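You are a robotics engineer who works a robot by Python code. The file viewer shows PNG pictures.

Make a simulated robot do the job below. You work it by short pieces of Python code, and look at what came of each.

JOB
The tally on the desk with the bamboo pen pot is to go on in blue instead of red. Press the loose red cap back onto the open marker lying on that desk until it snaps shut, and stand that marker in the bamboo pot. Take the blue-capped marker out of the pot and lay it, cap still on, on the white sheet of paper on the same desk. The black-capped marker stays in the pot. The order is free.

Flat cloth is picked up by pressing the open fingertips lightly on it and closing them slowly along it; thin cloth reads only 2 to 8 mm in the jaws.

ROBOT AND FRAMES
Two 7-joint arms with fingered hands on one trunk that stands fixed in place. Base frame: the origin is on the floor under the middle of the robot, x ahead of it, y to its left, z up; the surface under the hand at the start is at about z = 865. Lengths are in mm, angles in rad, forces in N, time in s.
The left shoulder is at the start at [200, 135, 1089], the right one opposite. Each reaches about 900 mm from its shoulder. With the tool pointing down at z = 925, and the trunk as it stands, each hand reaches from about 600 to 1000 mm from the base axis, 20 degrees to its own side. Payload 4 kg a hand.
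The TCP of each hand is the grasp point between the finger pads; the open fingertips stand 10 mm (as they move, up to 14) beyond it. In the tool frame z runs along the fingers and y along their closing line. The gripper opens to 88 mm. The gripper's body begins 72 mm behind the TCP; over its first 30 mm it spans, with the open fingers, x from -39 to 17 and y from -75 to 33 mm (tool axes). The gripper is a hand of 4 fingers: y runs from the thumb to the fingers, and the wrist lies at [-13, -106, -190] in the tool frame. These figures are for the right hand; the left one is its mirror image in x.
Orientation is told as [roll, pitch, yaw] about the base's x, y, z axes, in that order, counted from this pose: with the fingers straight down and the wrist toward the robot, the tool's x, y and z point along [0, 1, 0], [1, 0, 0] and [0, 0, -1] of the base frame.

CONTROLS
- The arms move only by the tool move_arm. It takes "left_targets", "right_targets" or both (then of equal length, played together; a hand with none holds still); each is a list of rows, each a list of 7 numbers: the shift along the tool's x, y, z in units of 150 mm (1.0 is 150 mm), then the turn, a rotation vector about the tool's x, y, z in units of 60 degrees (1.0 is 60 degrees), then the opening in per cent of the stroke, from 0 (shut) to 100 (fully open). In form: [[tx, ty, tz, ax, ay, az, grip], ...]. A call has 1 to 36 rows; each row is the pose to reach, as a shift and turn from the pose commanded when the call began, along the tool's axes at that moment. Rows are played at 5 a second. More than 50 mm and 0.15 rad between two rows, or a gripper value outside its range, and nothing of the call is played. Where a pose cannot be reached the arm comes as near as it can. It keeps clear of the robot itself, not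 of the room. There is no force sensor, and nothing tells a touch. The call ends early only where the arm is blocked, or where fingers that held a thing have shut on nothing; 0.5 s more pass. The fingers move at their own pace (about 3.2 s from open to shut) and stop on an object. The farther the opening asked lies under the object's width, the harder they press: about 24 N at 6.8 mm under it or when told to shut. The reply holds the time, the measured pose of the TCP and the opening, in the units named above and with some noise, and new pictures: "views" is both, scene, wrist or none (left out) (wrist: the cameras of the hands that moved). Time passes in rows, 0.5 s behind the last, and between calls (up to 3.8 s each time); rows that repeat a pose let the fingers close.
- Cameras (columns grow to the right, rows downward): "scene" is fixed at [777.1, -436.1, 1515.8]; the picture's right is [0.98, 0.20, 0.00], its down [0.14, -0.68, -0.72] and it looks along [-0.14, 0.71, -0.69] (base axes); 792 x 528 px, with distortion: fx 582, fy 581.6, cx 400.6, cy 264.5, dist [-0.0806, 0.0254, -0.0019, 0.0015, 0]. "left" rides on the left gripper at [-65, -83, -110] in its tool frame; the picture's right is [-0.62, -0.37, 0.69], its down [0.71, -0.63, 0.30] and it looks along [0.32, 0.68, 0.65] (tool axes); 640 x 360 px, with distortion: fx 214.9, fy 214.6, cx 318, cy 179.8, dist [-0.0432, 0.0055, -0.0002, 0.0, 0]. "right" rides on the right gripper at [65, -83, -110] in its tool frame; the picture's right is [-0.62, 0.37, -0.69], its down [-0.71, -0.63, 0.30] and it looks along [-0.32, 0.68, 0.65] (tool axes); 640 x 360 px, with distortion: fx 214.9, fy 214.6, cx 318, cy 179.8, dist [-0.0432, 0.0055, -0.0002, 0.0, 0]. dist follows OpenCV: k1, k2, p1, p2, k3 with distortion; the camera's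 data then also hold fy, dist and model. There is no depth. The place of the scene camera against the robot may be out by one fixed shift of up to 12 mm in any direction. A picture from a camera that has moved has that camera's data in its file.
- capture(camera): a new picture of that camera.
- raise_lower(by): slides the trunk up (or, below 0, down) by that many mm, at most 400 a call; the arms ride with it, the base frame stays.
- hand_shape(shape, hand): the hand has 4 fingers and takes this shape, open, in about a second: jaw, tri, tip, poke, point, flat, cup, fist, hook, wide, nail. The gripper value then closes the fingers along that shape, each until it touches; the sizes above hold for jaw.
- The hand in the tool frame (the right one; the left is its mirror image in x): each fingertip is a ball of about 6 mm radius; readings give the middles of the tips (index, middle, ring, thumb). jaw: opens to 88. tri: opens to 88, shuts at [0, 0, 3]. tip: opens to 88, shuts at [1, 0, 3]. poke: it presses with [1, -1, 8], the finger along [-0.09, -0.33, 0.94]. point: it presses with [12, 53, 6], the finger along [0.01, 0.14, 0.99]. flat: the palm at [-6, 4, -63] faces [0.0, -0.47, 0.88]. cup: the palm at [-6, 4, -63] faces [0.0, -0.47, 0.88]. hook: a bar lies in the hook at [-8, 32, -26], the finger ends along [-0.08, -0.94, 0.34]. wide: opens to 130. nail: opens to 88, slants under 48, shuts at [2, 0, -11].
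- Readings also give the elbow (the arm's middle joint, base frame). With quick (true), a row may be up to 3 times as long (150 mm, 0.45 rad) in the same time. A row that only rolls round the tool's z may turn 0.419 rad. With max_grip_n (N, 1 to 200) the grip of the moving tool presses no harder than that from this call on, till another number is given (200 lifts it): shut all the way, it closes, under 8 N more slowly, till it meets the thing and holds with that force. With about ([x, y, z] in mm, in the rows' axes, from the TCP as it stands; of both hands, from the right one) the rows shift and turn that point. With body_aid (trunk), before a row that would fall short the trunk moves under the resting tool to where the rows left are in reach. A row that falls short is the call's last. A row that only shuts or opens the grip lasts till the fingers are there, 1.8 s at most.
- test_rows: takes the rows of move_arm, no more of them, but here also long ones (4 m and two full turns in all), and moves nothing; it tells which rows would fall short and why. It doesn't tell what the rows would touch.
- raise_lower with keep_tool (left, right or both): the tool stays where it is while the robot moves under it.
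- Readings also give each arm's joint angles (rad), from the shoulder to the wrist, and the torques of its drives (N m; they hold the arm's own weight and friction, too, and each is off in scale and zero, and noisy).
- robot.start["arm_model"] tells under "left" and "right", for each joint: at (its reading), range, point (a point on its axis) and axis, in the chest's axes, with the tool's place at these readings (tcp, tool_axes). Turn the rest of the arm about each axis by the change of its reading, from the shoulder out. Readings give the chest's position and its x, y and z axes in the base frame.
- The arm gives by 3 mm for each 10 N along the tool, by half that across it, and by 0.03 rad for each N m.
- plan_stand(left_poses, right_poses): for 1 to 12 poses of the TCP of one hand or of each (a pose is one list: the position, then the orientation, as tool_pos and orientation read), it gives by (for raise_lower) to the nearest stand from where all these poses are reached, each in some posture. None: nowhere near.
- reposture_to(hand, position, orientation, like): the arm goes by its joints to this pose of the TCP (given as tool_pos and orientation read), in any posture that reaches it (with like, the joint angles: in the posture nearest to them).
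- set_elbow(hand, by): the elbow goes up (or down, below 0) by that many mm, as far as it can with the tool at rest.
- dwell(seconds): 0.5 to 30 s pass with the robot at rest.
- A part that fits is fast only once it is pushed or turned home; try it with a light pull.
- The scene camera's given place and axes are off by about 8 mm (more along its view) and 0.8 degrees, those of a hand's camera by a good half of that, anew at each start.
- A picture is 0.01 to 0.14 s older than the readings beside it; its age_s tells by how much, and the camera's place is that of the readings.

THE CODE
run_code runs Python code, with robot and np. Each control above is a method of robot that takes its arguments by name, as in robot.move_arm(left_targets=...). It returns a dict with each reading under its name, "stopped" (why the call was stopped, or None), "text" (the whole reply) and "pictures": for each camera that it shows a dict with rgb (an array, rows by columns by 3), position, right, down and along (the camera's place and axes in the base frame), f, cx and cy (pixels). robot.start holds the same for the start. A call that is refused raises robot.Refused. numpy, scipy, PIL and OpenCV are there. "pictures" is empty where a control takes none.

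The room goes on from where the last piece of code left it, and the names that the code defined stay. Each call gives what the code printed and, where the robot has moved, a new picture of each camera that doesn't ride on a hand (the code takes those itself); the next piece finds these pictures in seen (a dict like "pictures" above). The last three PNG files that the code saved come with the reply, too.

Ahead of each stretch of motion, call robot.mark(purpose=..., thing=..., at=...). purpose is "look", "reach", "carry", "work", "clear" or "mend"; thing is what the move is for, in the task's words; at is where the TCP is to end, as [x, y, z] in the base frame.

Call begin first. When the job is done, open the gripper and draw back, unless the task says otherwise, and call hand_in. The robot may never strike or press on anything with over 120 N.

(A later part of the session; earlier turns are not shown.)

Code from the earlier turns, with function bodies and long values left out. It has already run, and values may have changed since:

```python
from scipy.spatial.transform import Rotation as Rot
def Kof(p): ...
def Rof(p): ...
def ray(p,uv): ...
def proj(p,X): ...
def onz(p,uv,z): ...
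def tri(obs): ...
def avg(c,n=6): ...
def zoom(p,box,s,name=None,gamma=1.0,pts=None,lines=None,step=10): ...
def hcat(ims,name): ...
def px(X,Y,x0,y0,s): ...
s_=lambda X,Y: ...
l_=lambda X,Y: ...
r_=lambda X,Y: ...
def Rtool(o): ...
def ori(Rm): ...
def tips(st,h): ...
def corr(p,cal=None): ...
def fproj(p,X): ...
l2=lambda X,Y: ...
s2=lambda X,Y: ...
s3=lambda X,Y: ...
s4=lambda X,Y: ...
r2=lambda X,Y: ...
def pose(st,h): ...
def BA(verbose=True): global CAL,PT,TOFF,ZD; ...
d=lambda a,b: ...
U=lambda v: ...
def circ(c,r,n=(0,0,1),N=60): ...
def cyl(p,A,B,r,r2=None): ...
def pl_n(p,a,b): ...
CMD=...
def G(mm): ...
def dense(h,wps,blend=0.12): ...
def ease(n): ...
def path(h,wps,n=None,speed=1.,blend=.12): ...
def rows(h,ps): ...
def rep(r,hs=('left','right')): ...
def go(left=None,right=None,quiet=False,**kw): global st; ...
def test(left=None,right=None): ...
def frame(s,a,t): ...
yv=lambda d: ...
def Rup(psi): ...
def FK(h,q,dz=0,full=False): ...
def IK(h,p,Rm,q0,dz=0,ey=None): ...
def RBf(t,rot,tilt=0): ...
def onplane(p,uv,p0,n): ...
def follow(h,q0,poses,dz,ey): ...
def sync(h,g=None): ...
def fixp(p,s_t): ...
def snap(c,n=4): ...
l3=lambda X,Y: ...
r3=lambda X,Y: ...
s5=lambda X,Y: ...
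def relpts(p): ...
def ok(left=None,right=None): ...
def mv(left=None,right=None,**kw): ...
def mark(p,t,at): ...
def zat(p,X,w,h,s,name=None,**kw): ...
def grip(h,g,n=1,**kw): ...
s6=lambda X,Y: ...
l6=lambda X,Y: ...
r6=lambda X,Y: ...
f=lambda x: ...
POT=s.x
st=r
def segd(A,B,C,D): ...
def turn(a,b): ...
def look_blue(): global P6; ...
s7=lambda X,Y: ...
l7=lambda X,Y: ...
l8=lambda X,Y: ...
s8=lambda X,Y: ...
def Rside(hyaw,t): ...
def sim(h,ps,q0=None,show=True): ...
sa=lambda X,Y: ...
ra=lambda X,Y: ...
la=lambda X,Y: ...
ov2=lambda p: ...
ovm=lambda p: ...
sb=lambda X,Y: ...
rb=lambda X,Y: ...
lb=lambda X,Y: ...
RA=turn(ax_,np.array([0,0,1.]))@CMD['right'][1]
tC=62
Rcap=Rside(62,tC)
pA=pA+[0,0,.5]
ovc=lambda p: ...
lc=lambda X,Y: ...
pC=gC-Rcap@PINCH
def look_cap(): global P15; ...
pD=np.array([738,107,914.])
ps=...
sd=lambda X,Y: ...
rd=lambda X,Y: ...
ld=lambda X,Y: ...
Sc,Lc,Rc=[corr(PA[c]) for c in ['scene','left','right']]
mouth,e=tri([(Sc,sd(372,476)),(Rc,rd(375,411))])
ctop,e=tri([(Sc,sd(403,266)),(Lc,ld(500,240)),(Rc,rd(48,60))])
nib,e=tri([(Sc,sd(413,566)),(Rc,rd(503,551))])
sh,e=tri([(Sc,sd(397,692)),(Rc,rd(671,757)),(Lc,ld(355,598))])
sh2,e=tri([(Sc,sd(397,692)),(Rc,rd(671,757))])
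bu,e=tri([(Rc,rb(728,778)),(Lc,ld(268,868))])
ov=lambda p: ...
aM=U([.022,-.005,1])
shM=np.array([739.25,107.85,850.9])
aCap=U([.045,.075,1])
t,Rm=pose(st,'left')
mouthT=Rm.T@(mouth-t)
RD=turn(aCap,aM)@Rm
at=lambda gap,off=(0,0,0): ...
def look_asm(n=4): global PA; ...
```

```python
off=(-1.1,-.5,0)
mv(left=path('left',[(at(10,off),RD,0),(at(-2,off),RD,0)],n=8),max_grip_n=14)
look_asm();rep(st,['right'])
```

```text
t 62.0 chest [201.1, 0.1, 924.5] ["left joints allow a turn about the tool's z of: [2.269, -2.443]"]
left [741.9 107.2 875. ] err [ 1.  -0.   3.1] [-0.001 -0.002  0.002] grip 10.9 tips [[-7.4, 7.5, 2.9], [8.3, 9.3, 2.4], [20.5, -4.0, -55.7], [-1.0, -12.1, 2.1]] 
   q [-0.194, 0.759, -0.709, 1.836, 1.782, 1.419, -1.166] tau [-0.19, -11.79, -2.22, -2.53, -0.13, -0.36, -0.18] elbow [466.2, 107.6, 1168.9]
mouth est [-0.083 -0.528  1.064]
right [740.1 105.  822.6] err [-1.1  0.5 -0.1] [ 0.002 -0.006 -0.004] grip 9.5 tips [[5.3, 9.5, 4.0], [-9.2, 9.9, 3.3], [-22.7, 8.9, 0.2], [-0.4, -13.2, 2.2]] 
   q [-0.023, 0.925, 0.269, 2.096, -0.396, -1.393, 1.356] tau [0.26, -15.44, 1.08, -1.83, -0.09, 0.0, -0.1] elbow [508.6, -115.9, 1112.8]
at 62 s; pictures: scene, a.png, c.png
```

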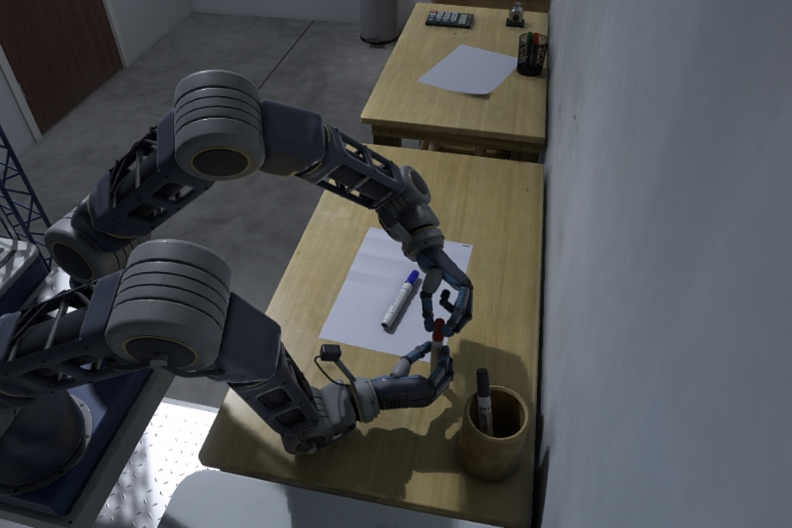

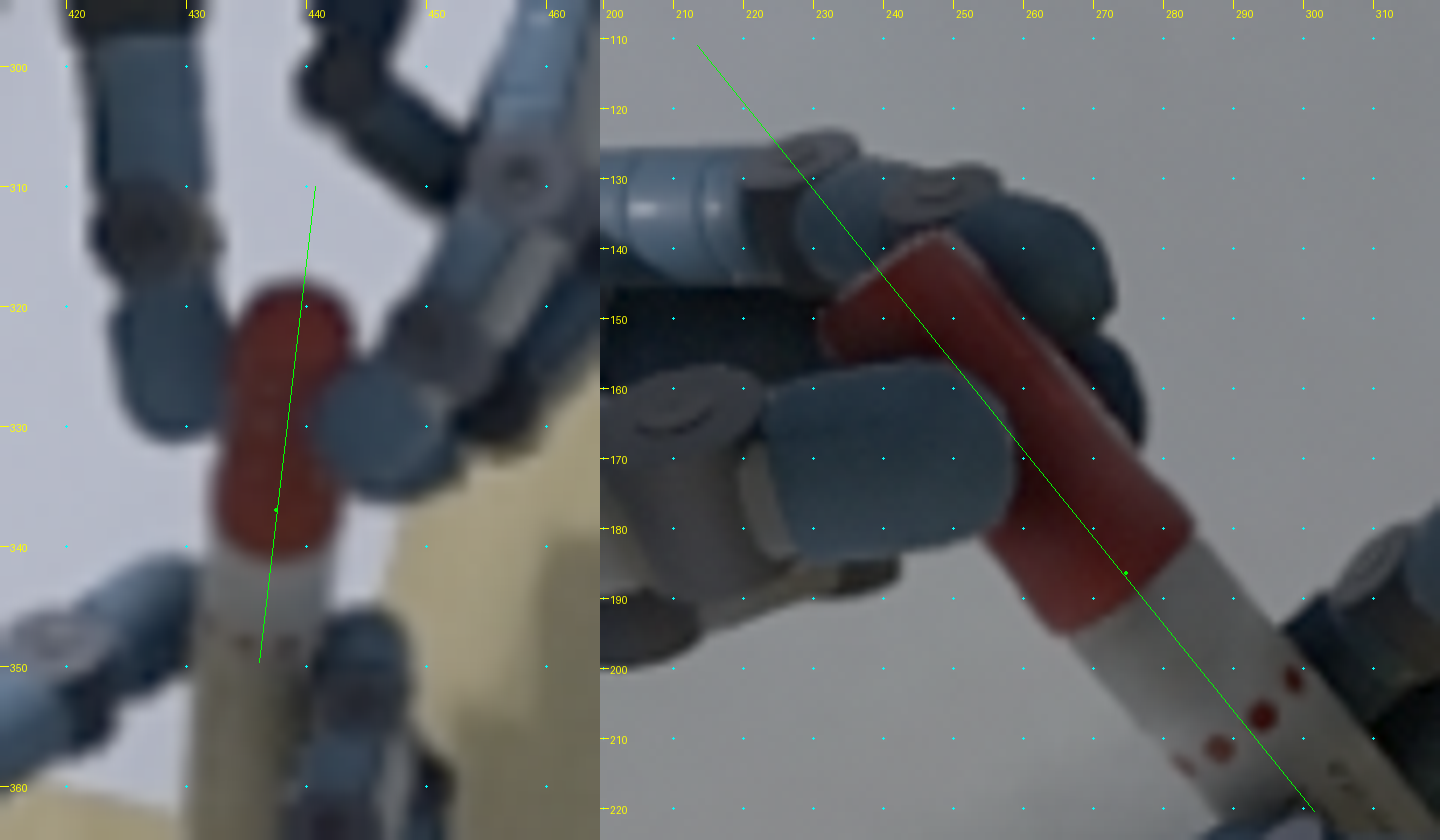

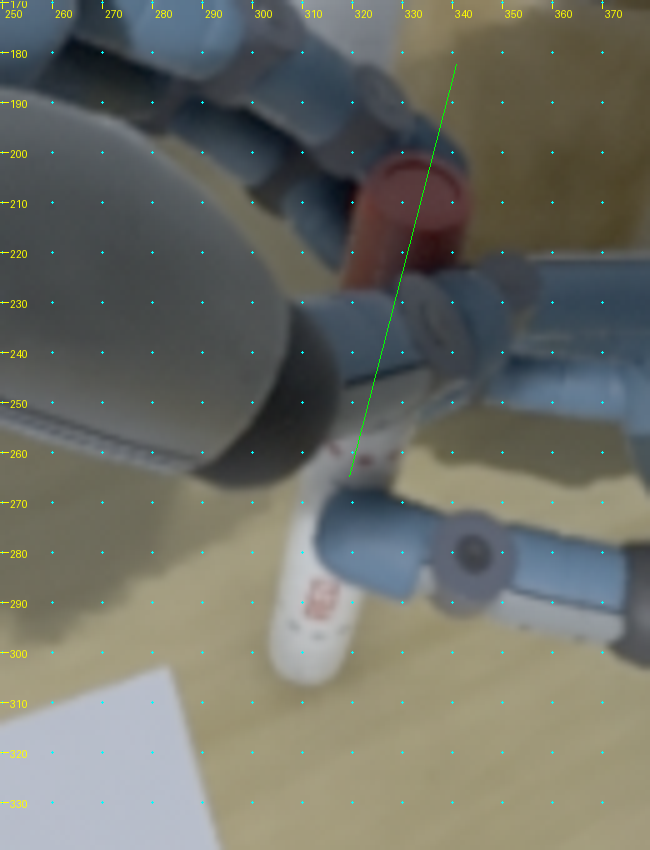

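```python
PA1=PA
mv(left=path('left',[(at(-6,off),RD,0)],n=4))
look_asm();rep(st,['right'])
hcat([zoom(PA1['right'],(245,160,305,220),12,None,.6),zoom(PA['right'],(245,160,305,220),12,None,.6)],'b.png')
```

```text
t 62.9 chest [201.0, 0.1, 924.6] ["left joints allow a turn about the tool's z of: [2.269, -2.443]"]
left [741.7 107.8 873.9] err [0.9 0.6 6. ] [-0.002 -0.005  0.001] grip 10.8 tips [[-7.4, 9.1, 3.0], [8.3, 9.3, 2.4], [20.5, -4.0, -55.7], [-1.0, -12.1, 2.1]] 
   q [-0.19, 0.763, -0.705, 1.834, 1.785, 1.424, -1.171] tau [0.45, -8.87, -2.29, -1.04, -0.79, -1.14, -0.37] elbow [471.1, 109.3, 1165.6]
mouth est [-0.216  0.045 -0.044]
right [740.1 105.1 822.6] err [-1.1  0.6 -0.1] [ 0.002 -0.006 -0.004] grip 9.5 tips [[5.3, 9.5, 4.0], [-9.2, 9.9, 3.3], [-22.7, 8.9, 0.2], [-0.4, -13.2, 2.2]] 
   q [-0.023, 0.927, 0.269, 2.096, -0.396, -1.393, 1.358] tau [0.11, -15.26, 1.05, -1.8, -0.06, 0.01, -0.12] elbow [508.6, -115.9, 1112.8]
at 63 s; pictures: scene, a.png, c.png, b.png
```

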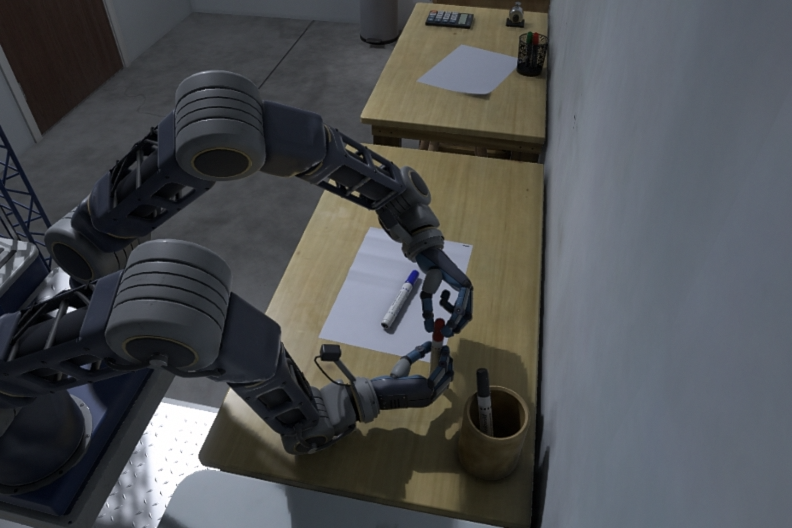

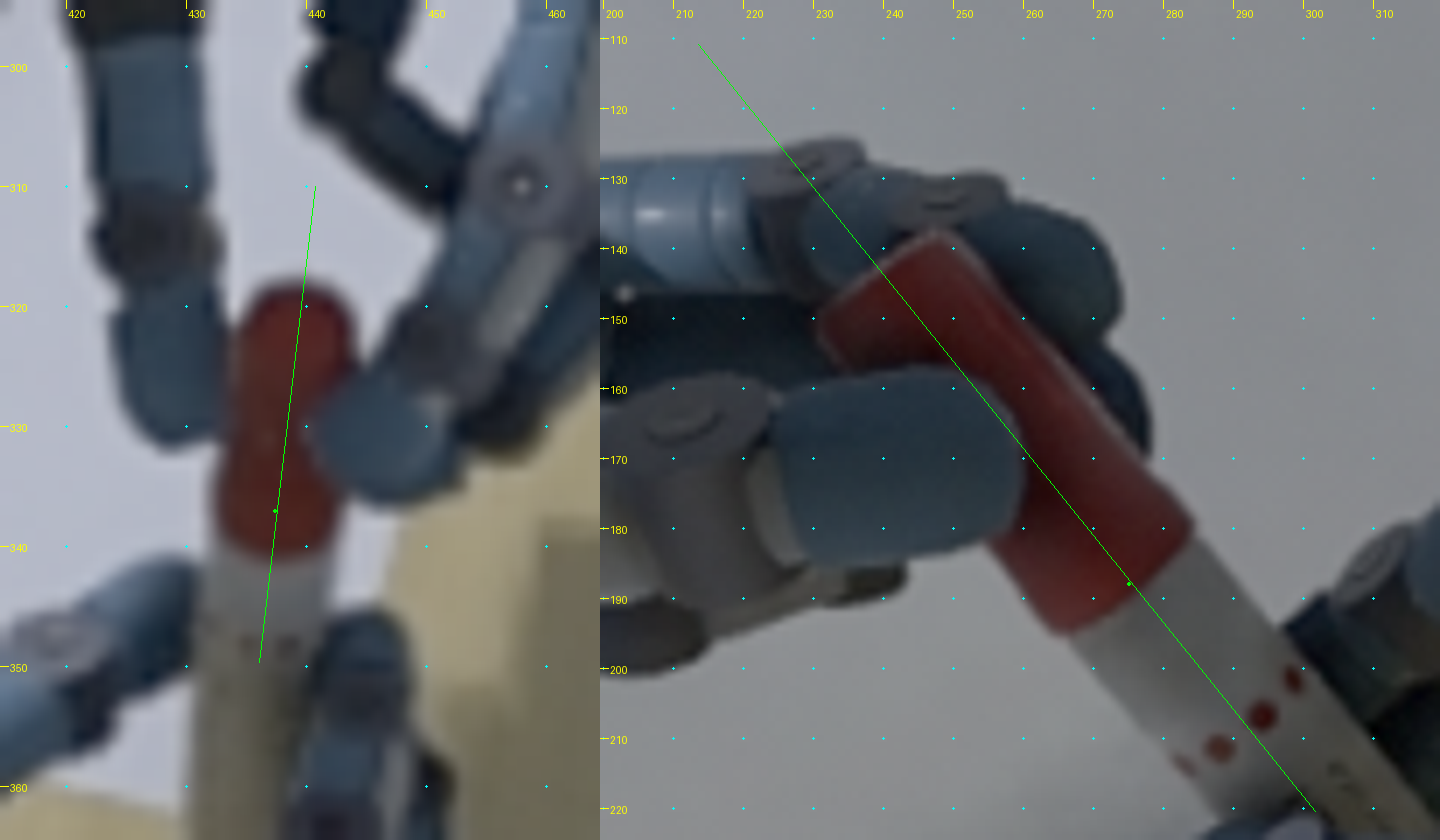

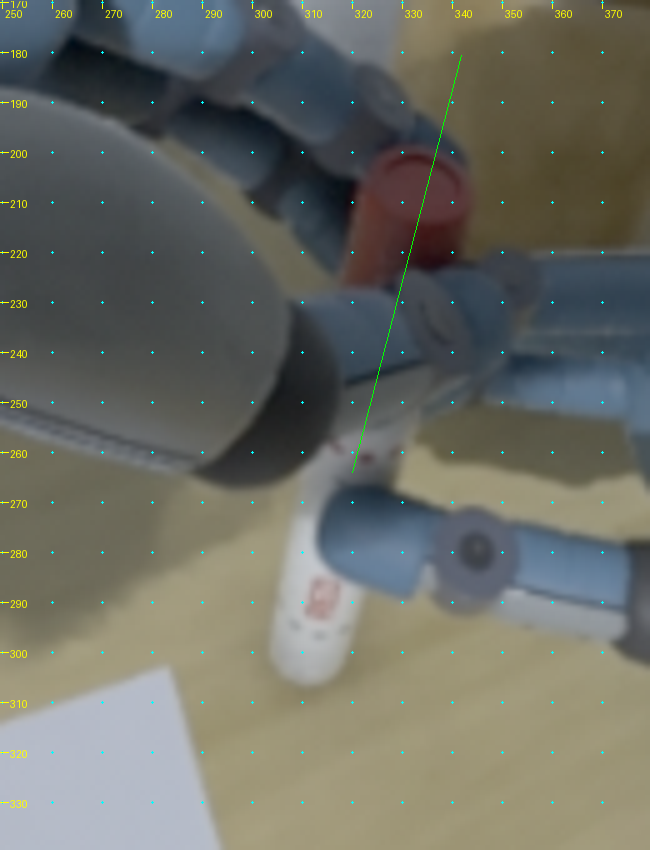

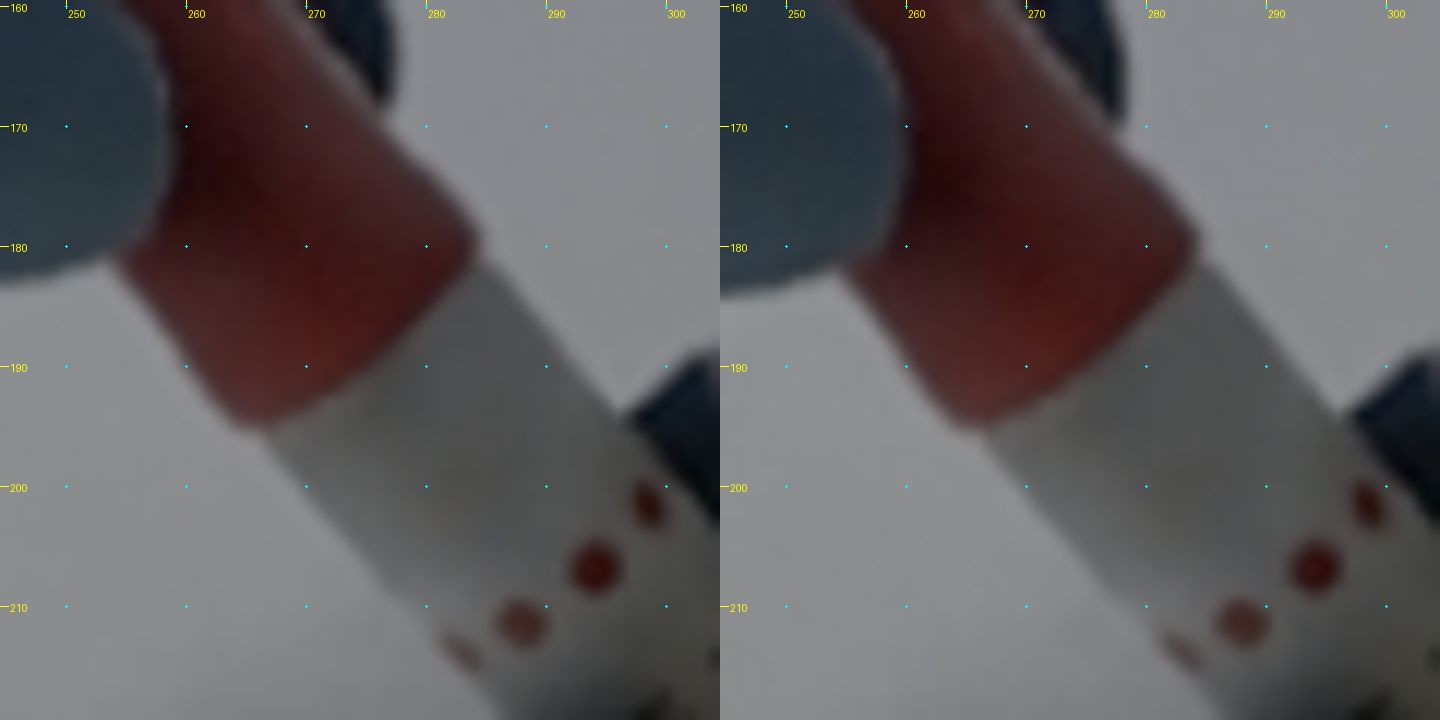

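```python
mv(left=path('left',[(at(-11,off),RD,0)],n=4),max_grip_n=18)
PA2={'right':snap('right')}
mark('work','red cap, light pull to check it',at(4.5,off))
mv(left=path('left',[(at(4,off),RD,0)],n=6))
look_asm();rep(st,['right'])
hcat([zoom(PA2['right'],(225,130,305,220),9,None,.6),zoom(PA['right'],(225,130,305,220),9,None,.6)],'b.png')
```

```text
t 64.0 chest [200.8, -0.0, 924.6] ["left joints allow a turn about the tool's z of: [2.269, -2.443]"]
left [742.  107.2 871.2] err [ 1.3 -0.1  8.3] [-0.004 -0.009  0.001] grip 10.1 tips [[-9.0, 9.2, 3.1], [6.8, 11.1, 3.1], [20.5, -4.0, -55.7], [-2.6, -12.4, 1.7]] 
   q [-0.185, 0.77, -0.7, 1.833, 1.791, 1.428, -1.178] tau [0.71, -5.35, -1.77, 0.31, -1.48, -2.15, -0.53] elbow [473.4, 108.3, 1165.7]
t 65.6 chest [202.0, -0.2, 922.4] ["left joints allow a turn about the tool's z of: [2.269, -2.443]"]
left [741.6 107.8 875.9] err [ 0.6  0.6 -2. ] [0.004 0.001 0.005] grip 9.5 tips [[-8.1, 8.1, 2.9], [7.3, 11.0, 2.5], [20.5, -4.0, -55.7], [-0.6, -12.0, 1.4]] 
   q [-0.206, 0.757, -0.728, 1.834, 1.78, 1.426, -1.152] tau [-1.0, -17.87, -2.93, -4.69, 1.44, 1.37, 0.14] elbow [467.3, 105.2, 1165.5]
mouth est [-0.466  0.166  1.975]
right [740.2 104.7 824.9] err [-1.   0.2  2.2] [ 0.004 -0.008 -0.002] grip 9.6 tips [[5.0, 11.3, 2.8], [-9.2, 9.9, 3.3], [-22.7, 8.9, 0.2], [-0.4, -13.2, 2.2]] 
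   q [-0.023, 0.922, 0.269, 2.098, -0.394, -1.391, 1.358] tau [-0.08, -14.84, 0.9, -0.72, -0.13, 0.43, -0.17] elbow [509.0, -116.9, 1113.3]
at 66 s; pictures: scene, a.png, c.png, b.png
```

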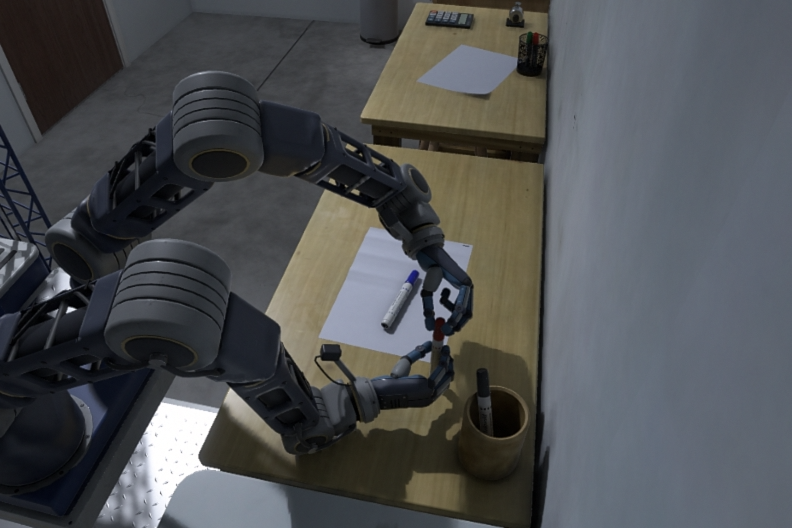

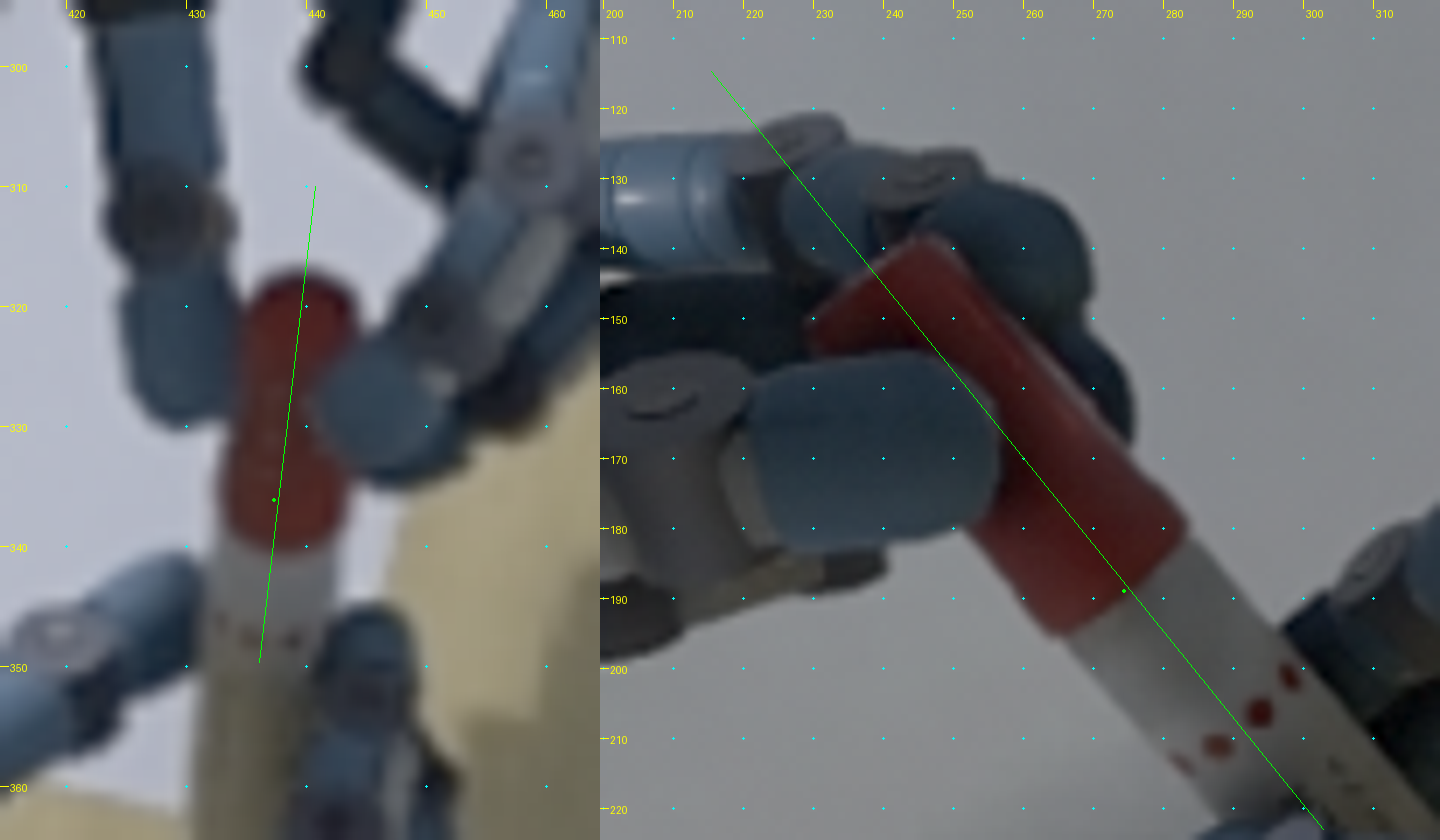

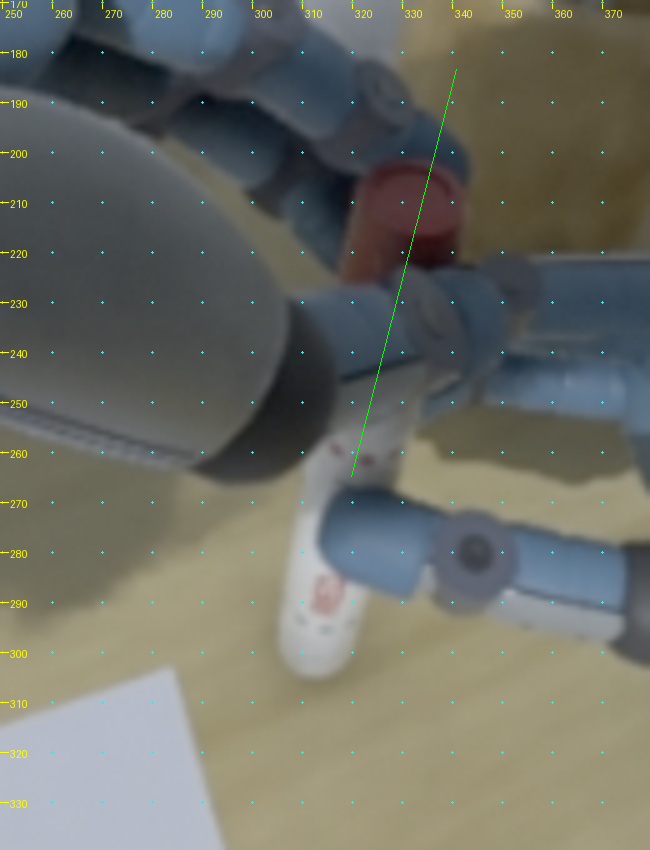

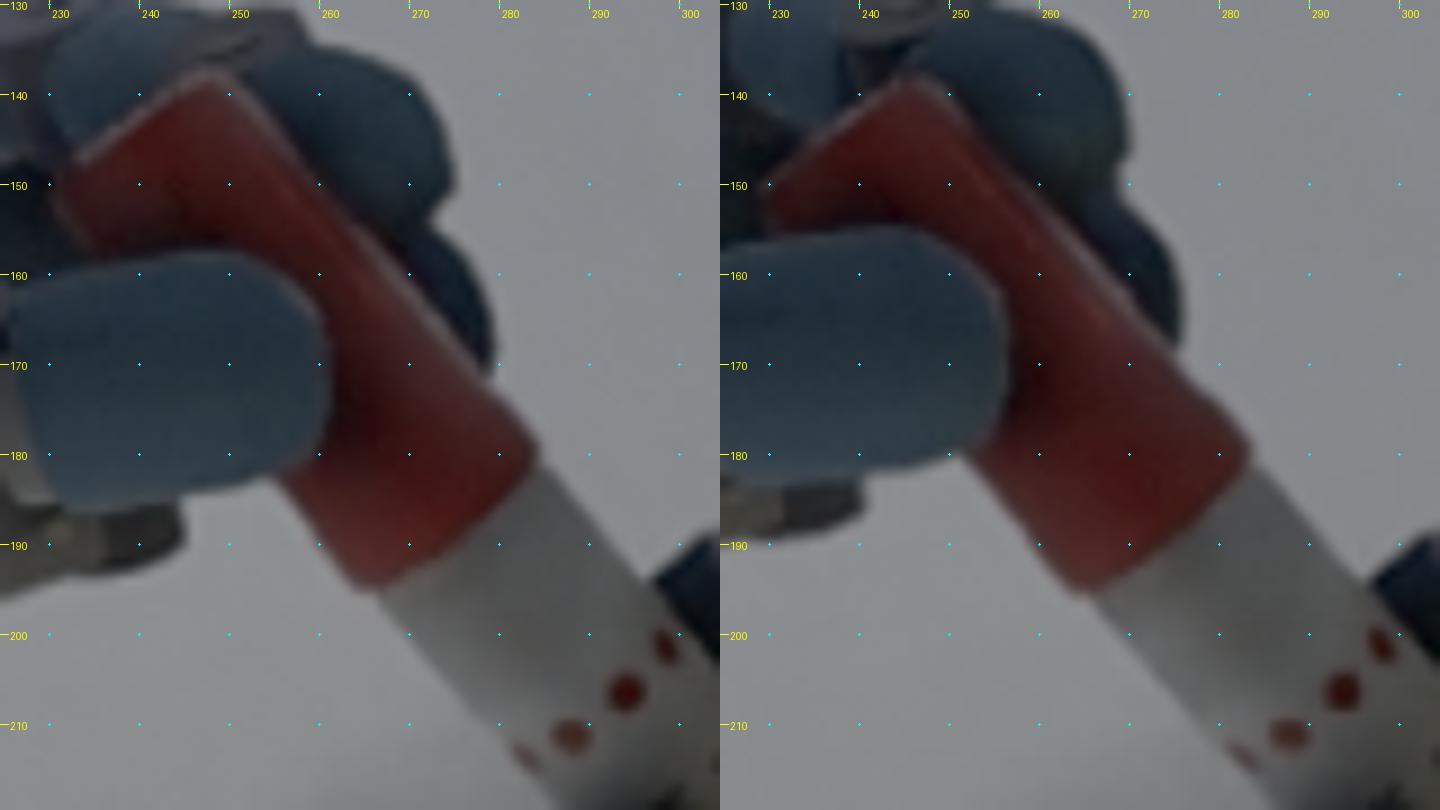

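```python
Sc,Lc,Rc=[corr(PA[c]) for c in ['scene','left','right']]
rim=[circ(POT[:3],POT[3])]
print([proj(p,POT[:3]) for p in (Lc,Rc)])
zoom(Sc,(450,355,550,485),8,'a.png',.6,lines=rim)
zoom(Lc,(315,115,415,205),9,'b.png',.6,lines=rim)
zoom(Rc,(320,30,470,160),7,'c.png',.6,lines=rim)
```

```text
[array([[367.489, 155.743]]), array([[402.869,  78.026]])]
at 66 s; pictures: a.png, b.png, c.png
```

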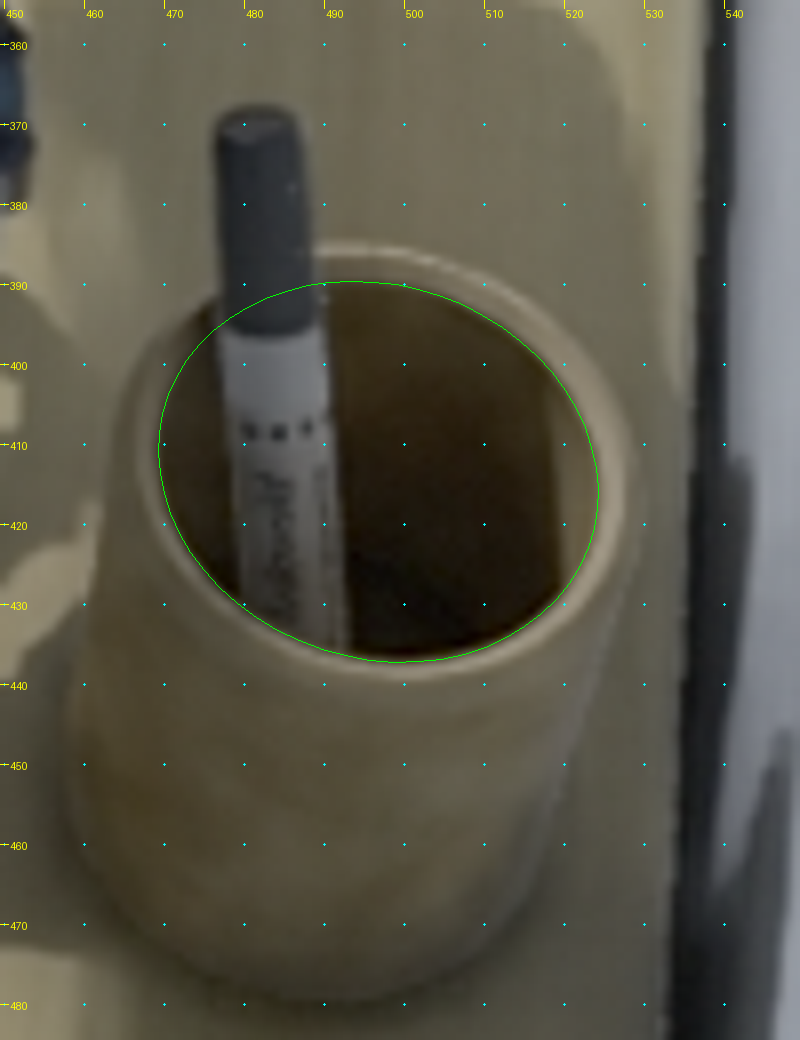

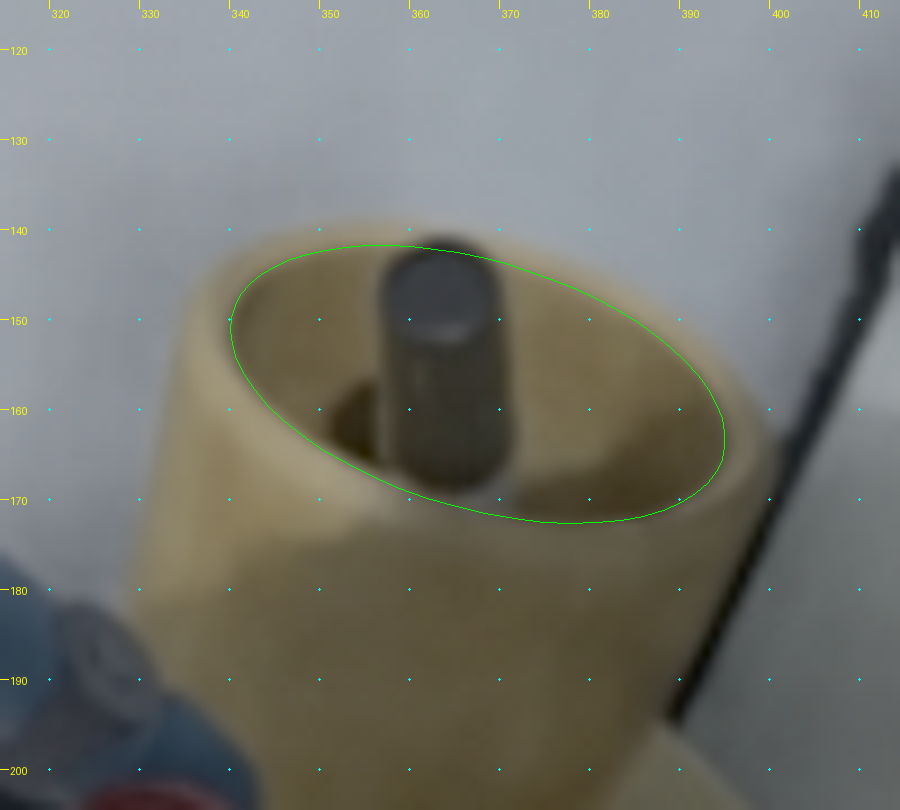

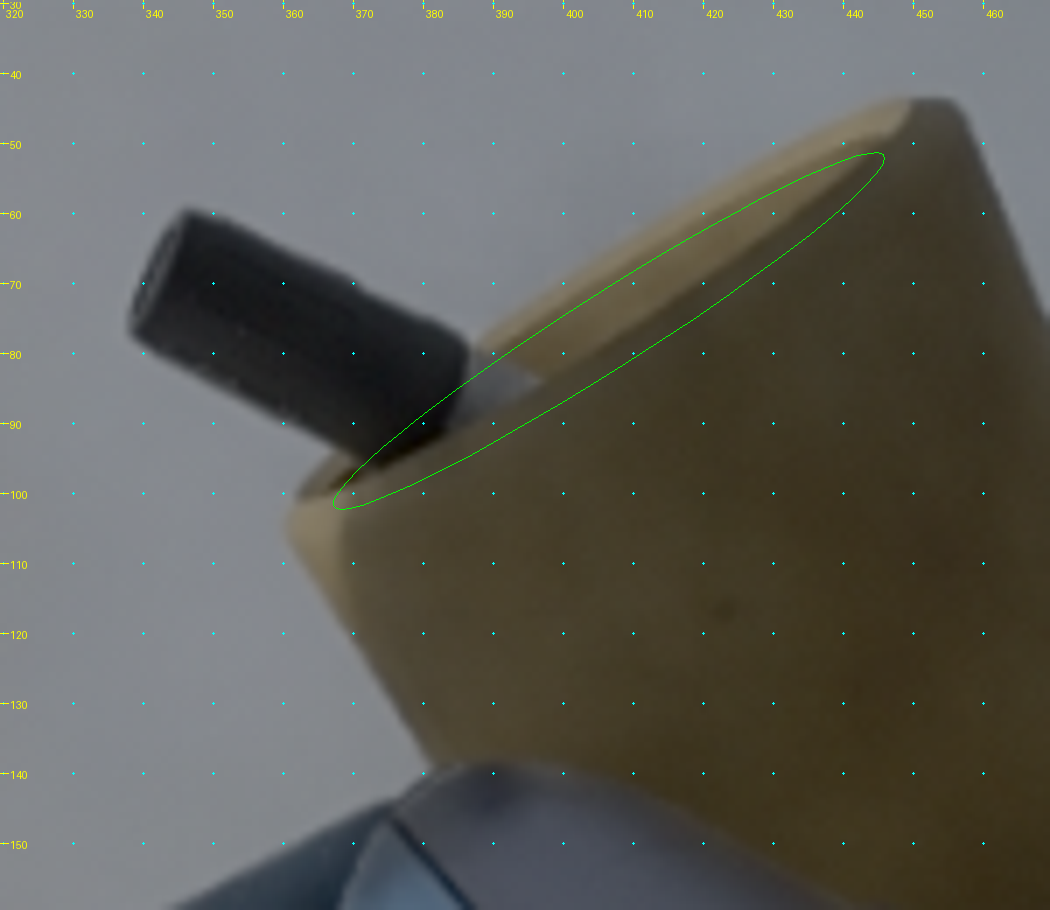

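```python
se=lambda X,Y:px(X,Y,450,355,8);le=lambda X,Y:px(X,Y,315,115,9);re=lambda X,Y:px(X,Y,320,30,7)
K0,e=tri([(Sc,se(258,125)),(Lc,le(440,291)),(Rc,re(158,270))])
ns=[pl_n(Sc,se(258,125),se(293,600)),pl_n(Rc,re(158,270),re(435,415)),pl_n(Lc,le(440,291),le(453,435))]
a=np.linalg.svd(np.array(ns))[2][-1];aK=a*np.sign(a[2]);K1=K0-136.5*aK;print(K0,e,aK,K1,np.linalg.norm(K1[:2]-POT[:2]))
t,Rm=pose(st,'left');aRT=Rm.T@U([.028,0,1]);bT=Rm.T@(np.array([737,107.6,751.8])-t);print(aRT,bT)
HP=np.array([[-7,29,3],[7,29,3],[-9,48,-25],[9,52,-22],[32,36,-27],[39,33,-60],[-17,33,-60],[0,-31,2],[-10,-35,-40],[21,-12,-50],[22,0,-30],[39,10,-58],[13,23,8],[-5,-24,8]])
FLOOR=K1[2]-8.2*np.sqrt(1-aK[2]**2);print('floor',FLOOR)
def place(b,a,hy):
    a=U(a);Rn=turn(np.array([0,0,1.]),a)@Rot.from_rotvec([0,0,np.radians(hy-85)]).as_matrix()@turn(Rm@aRT,np.array([0,0,1.]))@Rm
    return np.array(b,float)-Rn@bT,Rn
def chk(p,Rn):
    b=p+Rn@bT;a=Rn@aRT;Hh=p+HP@Rn.T;rimp=b+a*max(0,(857-b[2])/a[2])
    return dict(tcp=p.round(),butt=b.round(),black=round(segd(b,b+136*a,K0,K1)-16.6,1),buttgap=round(35.5-8.3-np.linalg.norm(b[:2]-POT[:2]),1),rimgap=round(35.5-8.3/a[2]-np.linalg.norm(rimp[:2]-POT[:2]),1),xmax=Hh[:,0].max().round(),zmin=Hh[:,2].min().round(),hb=round(np.linalg.norm(Hh-K0,axis=1).min()))
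for b,a,hy in [((850,10,772),(0,-.3,1),120),((848,12,772),(.05,-.35,1),125),((815,-12,772),(0.1,-.15,1),110),((812,-8,772),(0.15,-.25,1),110),((815,5,772),(0.25,-.4,1),115),((835,18,772),(.2,-.35,1),130)]:
    print(b,a,hy,chk(*place(b,a,hy)))
```

```text
[806.288  34.196 889.31 ] [0.5, 0.9, 1.0] [-0.203  0.492  0.847] [833.934 -32.898 773.697] 28.773097485200733
[-0.838  0.042 -0.544] [103.833  -6.302  67.83 ]
floor 769.3374834983687
(850, 10, 772) (0, -0.3, 1) 120 {'tcp': array([851., -25., 891.]), 'butt': array([850.,  10., 772.]), 'black': np.float64(9.9), 'buttgap': np.float64(5.5), 'rimgap': np.float64(6.8), 'xmax': np.float64(884.0), 'zmin': np.float64(881.0), 'hb': 27}
(848, 12, 772) (0.05, -0.35, 1) 125 {'tcp': array([855., -28., 889.]), 'butt': array([848.,  12., 772.]), 'black': np.float64(10.0), 'buttgap': np.float64(5.6), 'rimgap': np.float64(3.6), 'xmax': np.float64(885.0), 'zmin': np.float64(880.0), 'hb': 28}
(815, -12, 772) (0.1, -0.15, 1) 110 {'tcp': array([828., -30., 894.]), 'butt': array([815., -12., 772.]), 'black': np.float64(-8.3), 'buttgap': np.float64(7.0), 'rimgap': np.float64(4.1), 'xmax': np.float64(870.0), 'zmin': np.float64(879.0), 'hb': 18}
(812, -8, 772) (0.15, -0.25, 1) 110 {'tcp': array([831., -37., 891.]), 'butt': array([812.,  -8., 772.]), 'black': np.float64(-7.3), 'buttgap': np.float64(5.3), 'rimgap': np.float64(0.2), 'xmax': np.float64(873.0), 'zmin': np.float64(876.0), 'hb': 23}
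(815, 5, 772) (0.25, -0.4, 1) 115 {'tcp': array([844., -39., 884.]), 'butt': array([815.,   5., 772.]), 'black': np.float64(-15.7), 'buttgap': np.float64(6.5), 'rimgap': np.float64(1.3), 'xmax': np.float64(886.0), 'zmin': np.float64(870.0), 'hb': 33}
(835, 18, 772) (0.2, -0.35, 1) 130 {'tcp': array([859., -21., 887.]), 'butt': array([835.,  18., 772.]), 'black': np.float64(6.1), 'buttgap': np.float64(5.0), 'rimgap': np.float64(6.6), 'xmax': np.float64(890.0), 'zmin': np.float64(876.0), 'hb': 30}
at 66 s; pictures: none, as the robot has not moved
```

```python
E=place((845,-5,872),(0,-.1,1),122);Mi=place((849,4,820),(-.01,-.2,1),124);Fi=place((850,9,771.5),(-.02,-.3,1),125)
for w in (E,Mi,Fi): print(chk(*w))
pBack=np.array([690,62,850.])
L0=[(at(2,off),RD,0)]*1;Rr0=[(pA,RA,G(44))]
save={h:list(CMD[h]) for h in CMD}
CMD['left']=list(L0[0]);CMD['right']=list(Rr0[0])
psL=path('left',[(at(70,off),RD,0),(*place((760,85,915),(0,0,1),98),0),(*place((828,10,918),(0,-.05,1),116),0),(*E,0)],speed=.6,blend=.08)
psR=path('right',[(pA-28*RA[:,2]+[0,0,6],RA,G(55)),(pBack,RA,G(60))],n=8);psR+= [psR[-1]]*(len(psL)-len(psR))
CMD.update(save)
print(len(psL),[(chk(p_[0],p_[1])['black']) for p_ in psL])
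sim('left',psL[::3]+[(*E,0),(*Mi,0),(*Fi,0)]);sim('right',psR[7:8])
test(left=L0+psL+[(*Mi,0),(*Fi,0)],right=Rr0+psR+[psR[-1]]*2)
```

```text
{'tcp': array([846., -17., 996.]), 'butt': array([845.,  -5., 872.]), 'black': np.float64(23.3), 'buttgap': np.float64(15.7), 'rimgap': np.float64(15.7), 'xmax': np.float64(877.0), 'zmin': np.float64(983.0), 'hb': 111}
{'tcp': array([849., -20., 942.]), 'butt': array([849.,   4., 820.]), 'black': np.float64(11.3), 'buttgap': np.float64(9.8), 'rimgap': np.float64(11.9), 'xmax': np.float64(878.0), 'zmin': np.float64(931.0), 'hb': 65}
{'tcp': array([848., -26., 891.]), 'butt': array([850.,   9., 772.]), 'black': np.float64(8.8), 'buttgap': np.float64(6.2), 'rimgap': np.float64(7.5), 'xmax': np.float64(877.0), 'zmin': np.float64(881.0), 'hb': 21}
16 [np.float64(81.7), np.float64(81.7), np.float64(81.6), np.float64(80.2), np.float64(75.6), np.float64(68.5), np.float64(61.0), np.float64(52.1), np.float64(37.9), np.float64(19.6), np.float64(11.1), np.float64(17.2), np.float64(23.7), np.float64(23.8), np.float64(23.4), np.float64(23.3)]
[741. 107. 880.] [-0.21  0.75 -0.73  1.83  1.78  1.43 -1.14] [ 467.  105. 1166.]
[743. 106. 939.] [-0.24  0.65 -0.77  1.79  1.71  1.4  -1.01] [ 439.  103. 1194.]
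[ 756.   92. 1011.] [-0.38  0.49 -0.85  1.79  1.69  1.2  -0.82] [ 387.   91. 1230.]
[ 791.   50. 1040.] [-0.58  0.43 -0.88  1.77  1.74  0.86 -0.68] [ 359.   66. 1241.]
[ 833.   -1. 1027.] [-0.74  0.5  -0.87  1.71  1.87  0.51 -0.6 ] [ 362.   27. 1228.]
[846. -17. 996.] [-0.8   0.58 -0.89  1.72  2.05  0.42 -0.71] [ 372.    0. 1212.]
[846. -17. 996.] [-0.8   0.58 -0.89  1.72  2.05  0.42 -0.71] [ 372.    0. 1212.]
[849. -20. 942.] [-0.89  0.73 -1.    1.77  2.32  0.46 -0.91] [ 384.  -44. 1178.]
[848. -26. 891.] [-0.97  0.9  -1.08  1.81  2.52  0.5  -1.02] [ 393.  -87. 1134.]
[690.  62. 850.] [ 0.06  0.8   0.24  2.32 -0.46 -1.48  1.37] [ 484. -141. 1148.]
every row is in reach
left fingertips at the last pose, as now bent (base frame): [[858.0, -29.0, 896.0], [857.0, -16.0, 886.0], [811.0, 13.0, 915.0], [840.0, -34.0, 887.0]]
right fingertips at the last pose, as now bent (base frame): [[700.0, 62.0, 856.0], [700.0, 62.0, 841.0], [699.0, 59.0, 828.0], [678.0, 69.0, 849.0]]
at 66 s; pictures: scene
```

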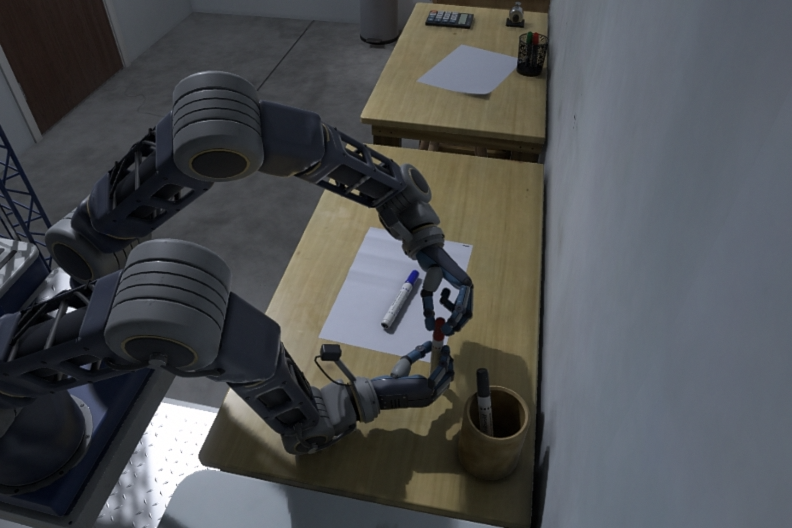

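```python
mark('clear','capped red marker',pBack)
go(left=[(at(2,off),RD,0)]*3,right=[(pA,RA,G(44))]*3,max_grip_n=11)
look_asm()
```

```text
t 66.7 chest [202.0, -0.2, 922.5] ["left joints allow a turn about the tool's z of: [2.269, -2.443]", "right joints allow a turn about the tool's z of: [4.189, -4.189]"]
left [741.6 107.5 875.4] err [ 0.6  0.3 -0.5] [0.003 0.    0.004] grip 10.4 tips [[-6.6, 9.1, 2.7], [8.5, 9.4, 3.3], [20.5, -4.0, -55.7], [-4.0, -13.0, 3.7]] 
   q [-0.206, 0.757, -0.726, 1.834, 1.782, 1.428, -1.155] tau [-0.24, -14.22, -2.6, -3.37, 0.62, 0.55, -0.05] elbow [467.3, 105.2, 1165.5]
right [740.4 104.1 823.4] err [-0.8 -0.4  0.7] [ 0.001 -0.007 -0.003] grip 39.9 tips [[5.7, 28.1, 3.9], [-9.3, 27.3, 3.9], [-23.3, 28.4, 0.2], [0.1, -28.1, 3.5]] 
   q [-0.023, 0.925, 0.269, 2.098, -0.394, -1.391, 1.356] tau [0.18, -17.61, 1.76, -2.59, -0.16, -0.8, 0.0] elbow [507.8, -117.9, 1111.4]
mouth est [-0.445 -0.156  1.472]
at 67 s; pictures: scene, a.png, c.png
```

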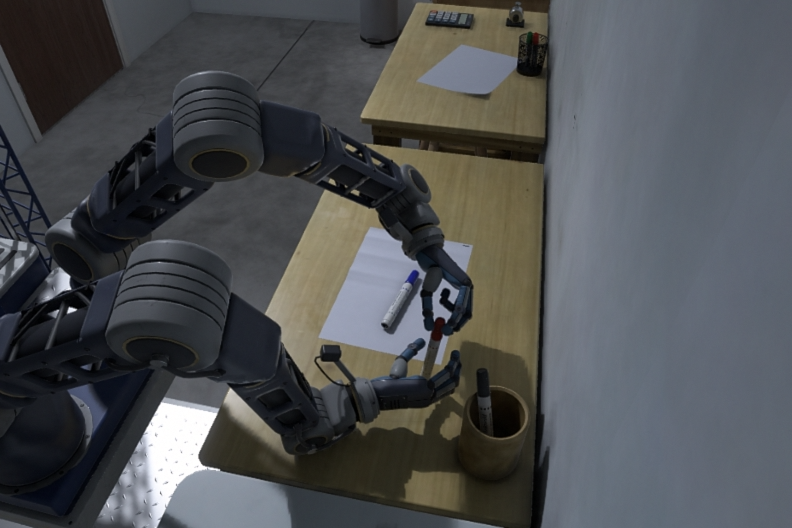

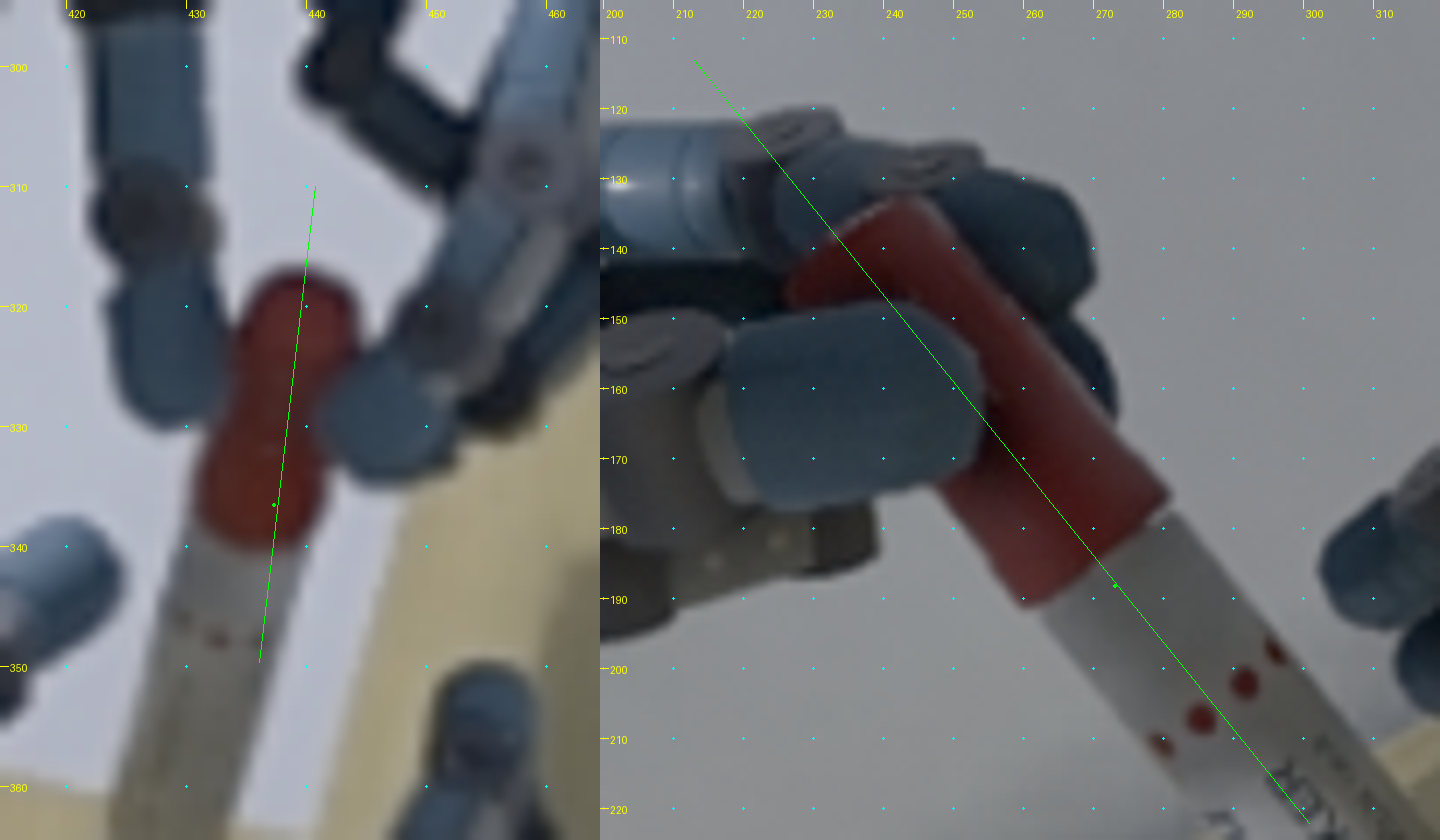

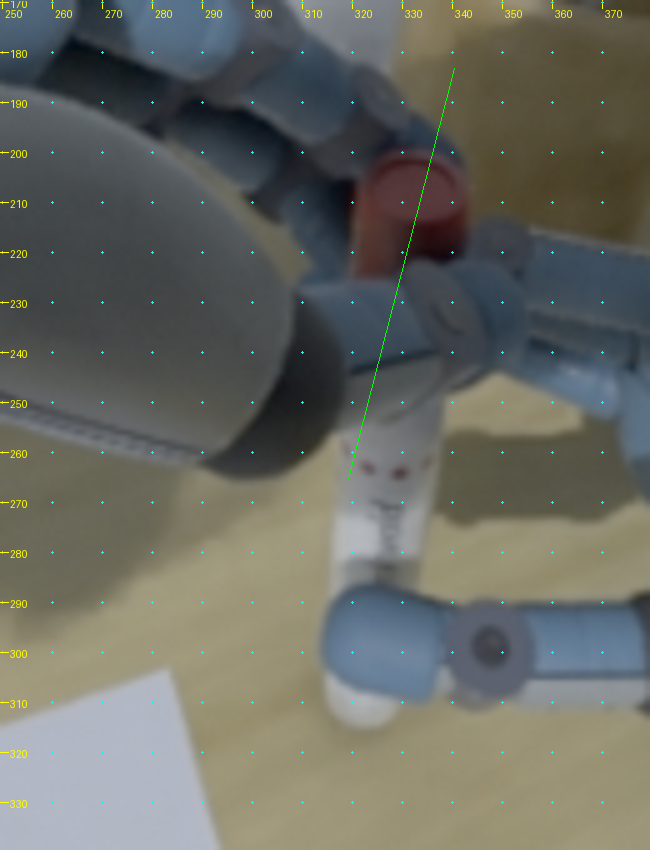

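```python
PB={c:snap(c) for c in ['scene','left','right']}
Sc,Lc,Rc=[corr(PB[c]) for c in ['scene','left','right']]
hcat([zoom(Sc,(405,305,465,385),10,None,.6),zoom(Lc,(295,185,365,325),6,None,.6)],'a.png');zoom(Rc,(210,120,400,320),5,'b.png',.6)
hcat([zoom(corr(P6['left']),(300,170,390,250),9,None,.6),zoom(Rc,(240,155,310,225),10,None,.6)],'c.png')
```

```text
at 67 s; pictures: a.png, b.png, c.png
```

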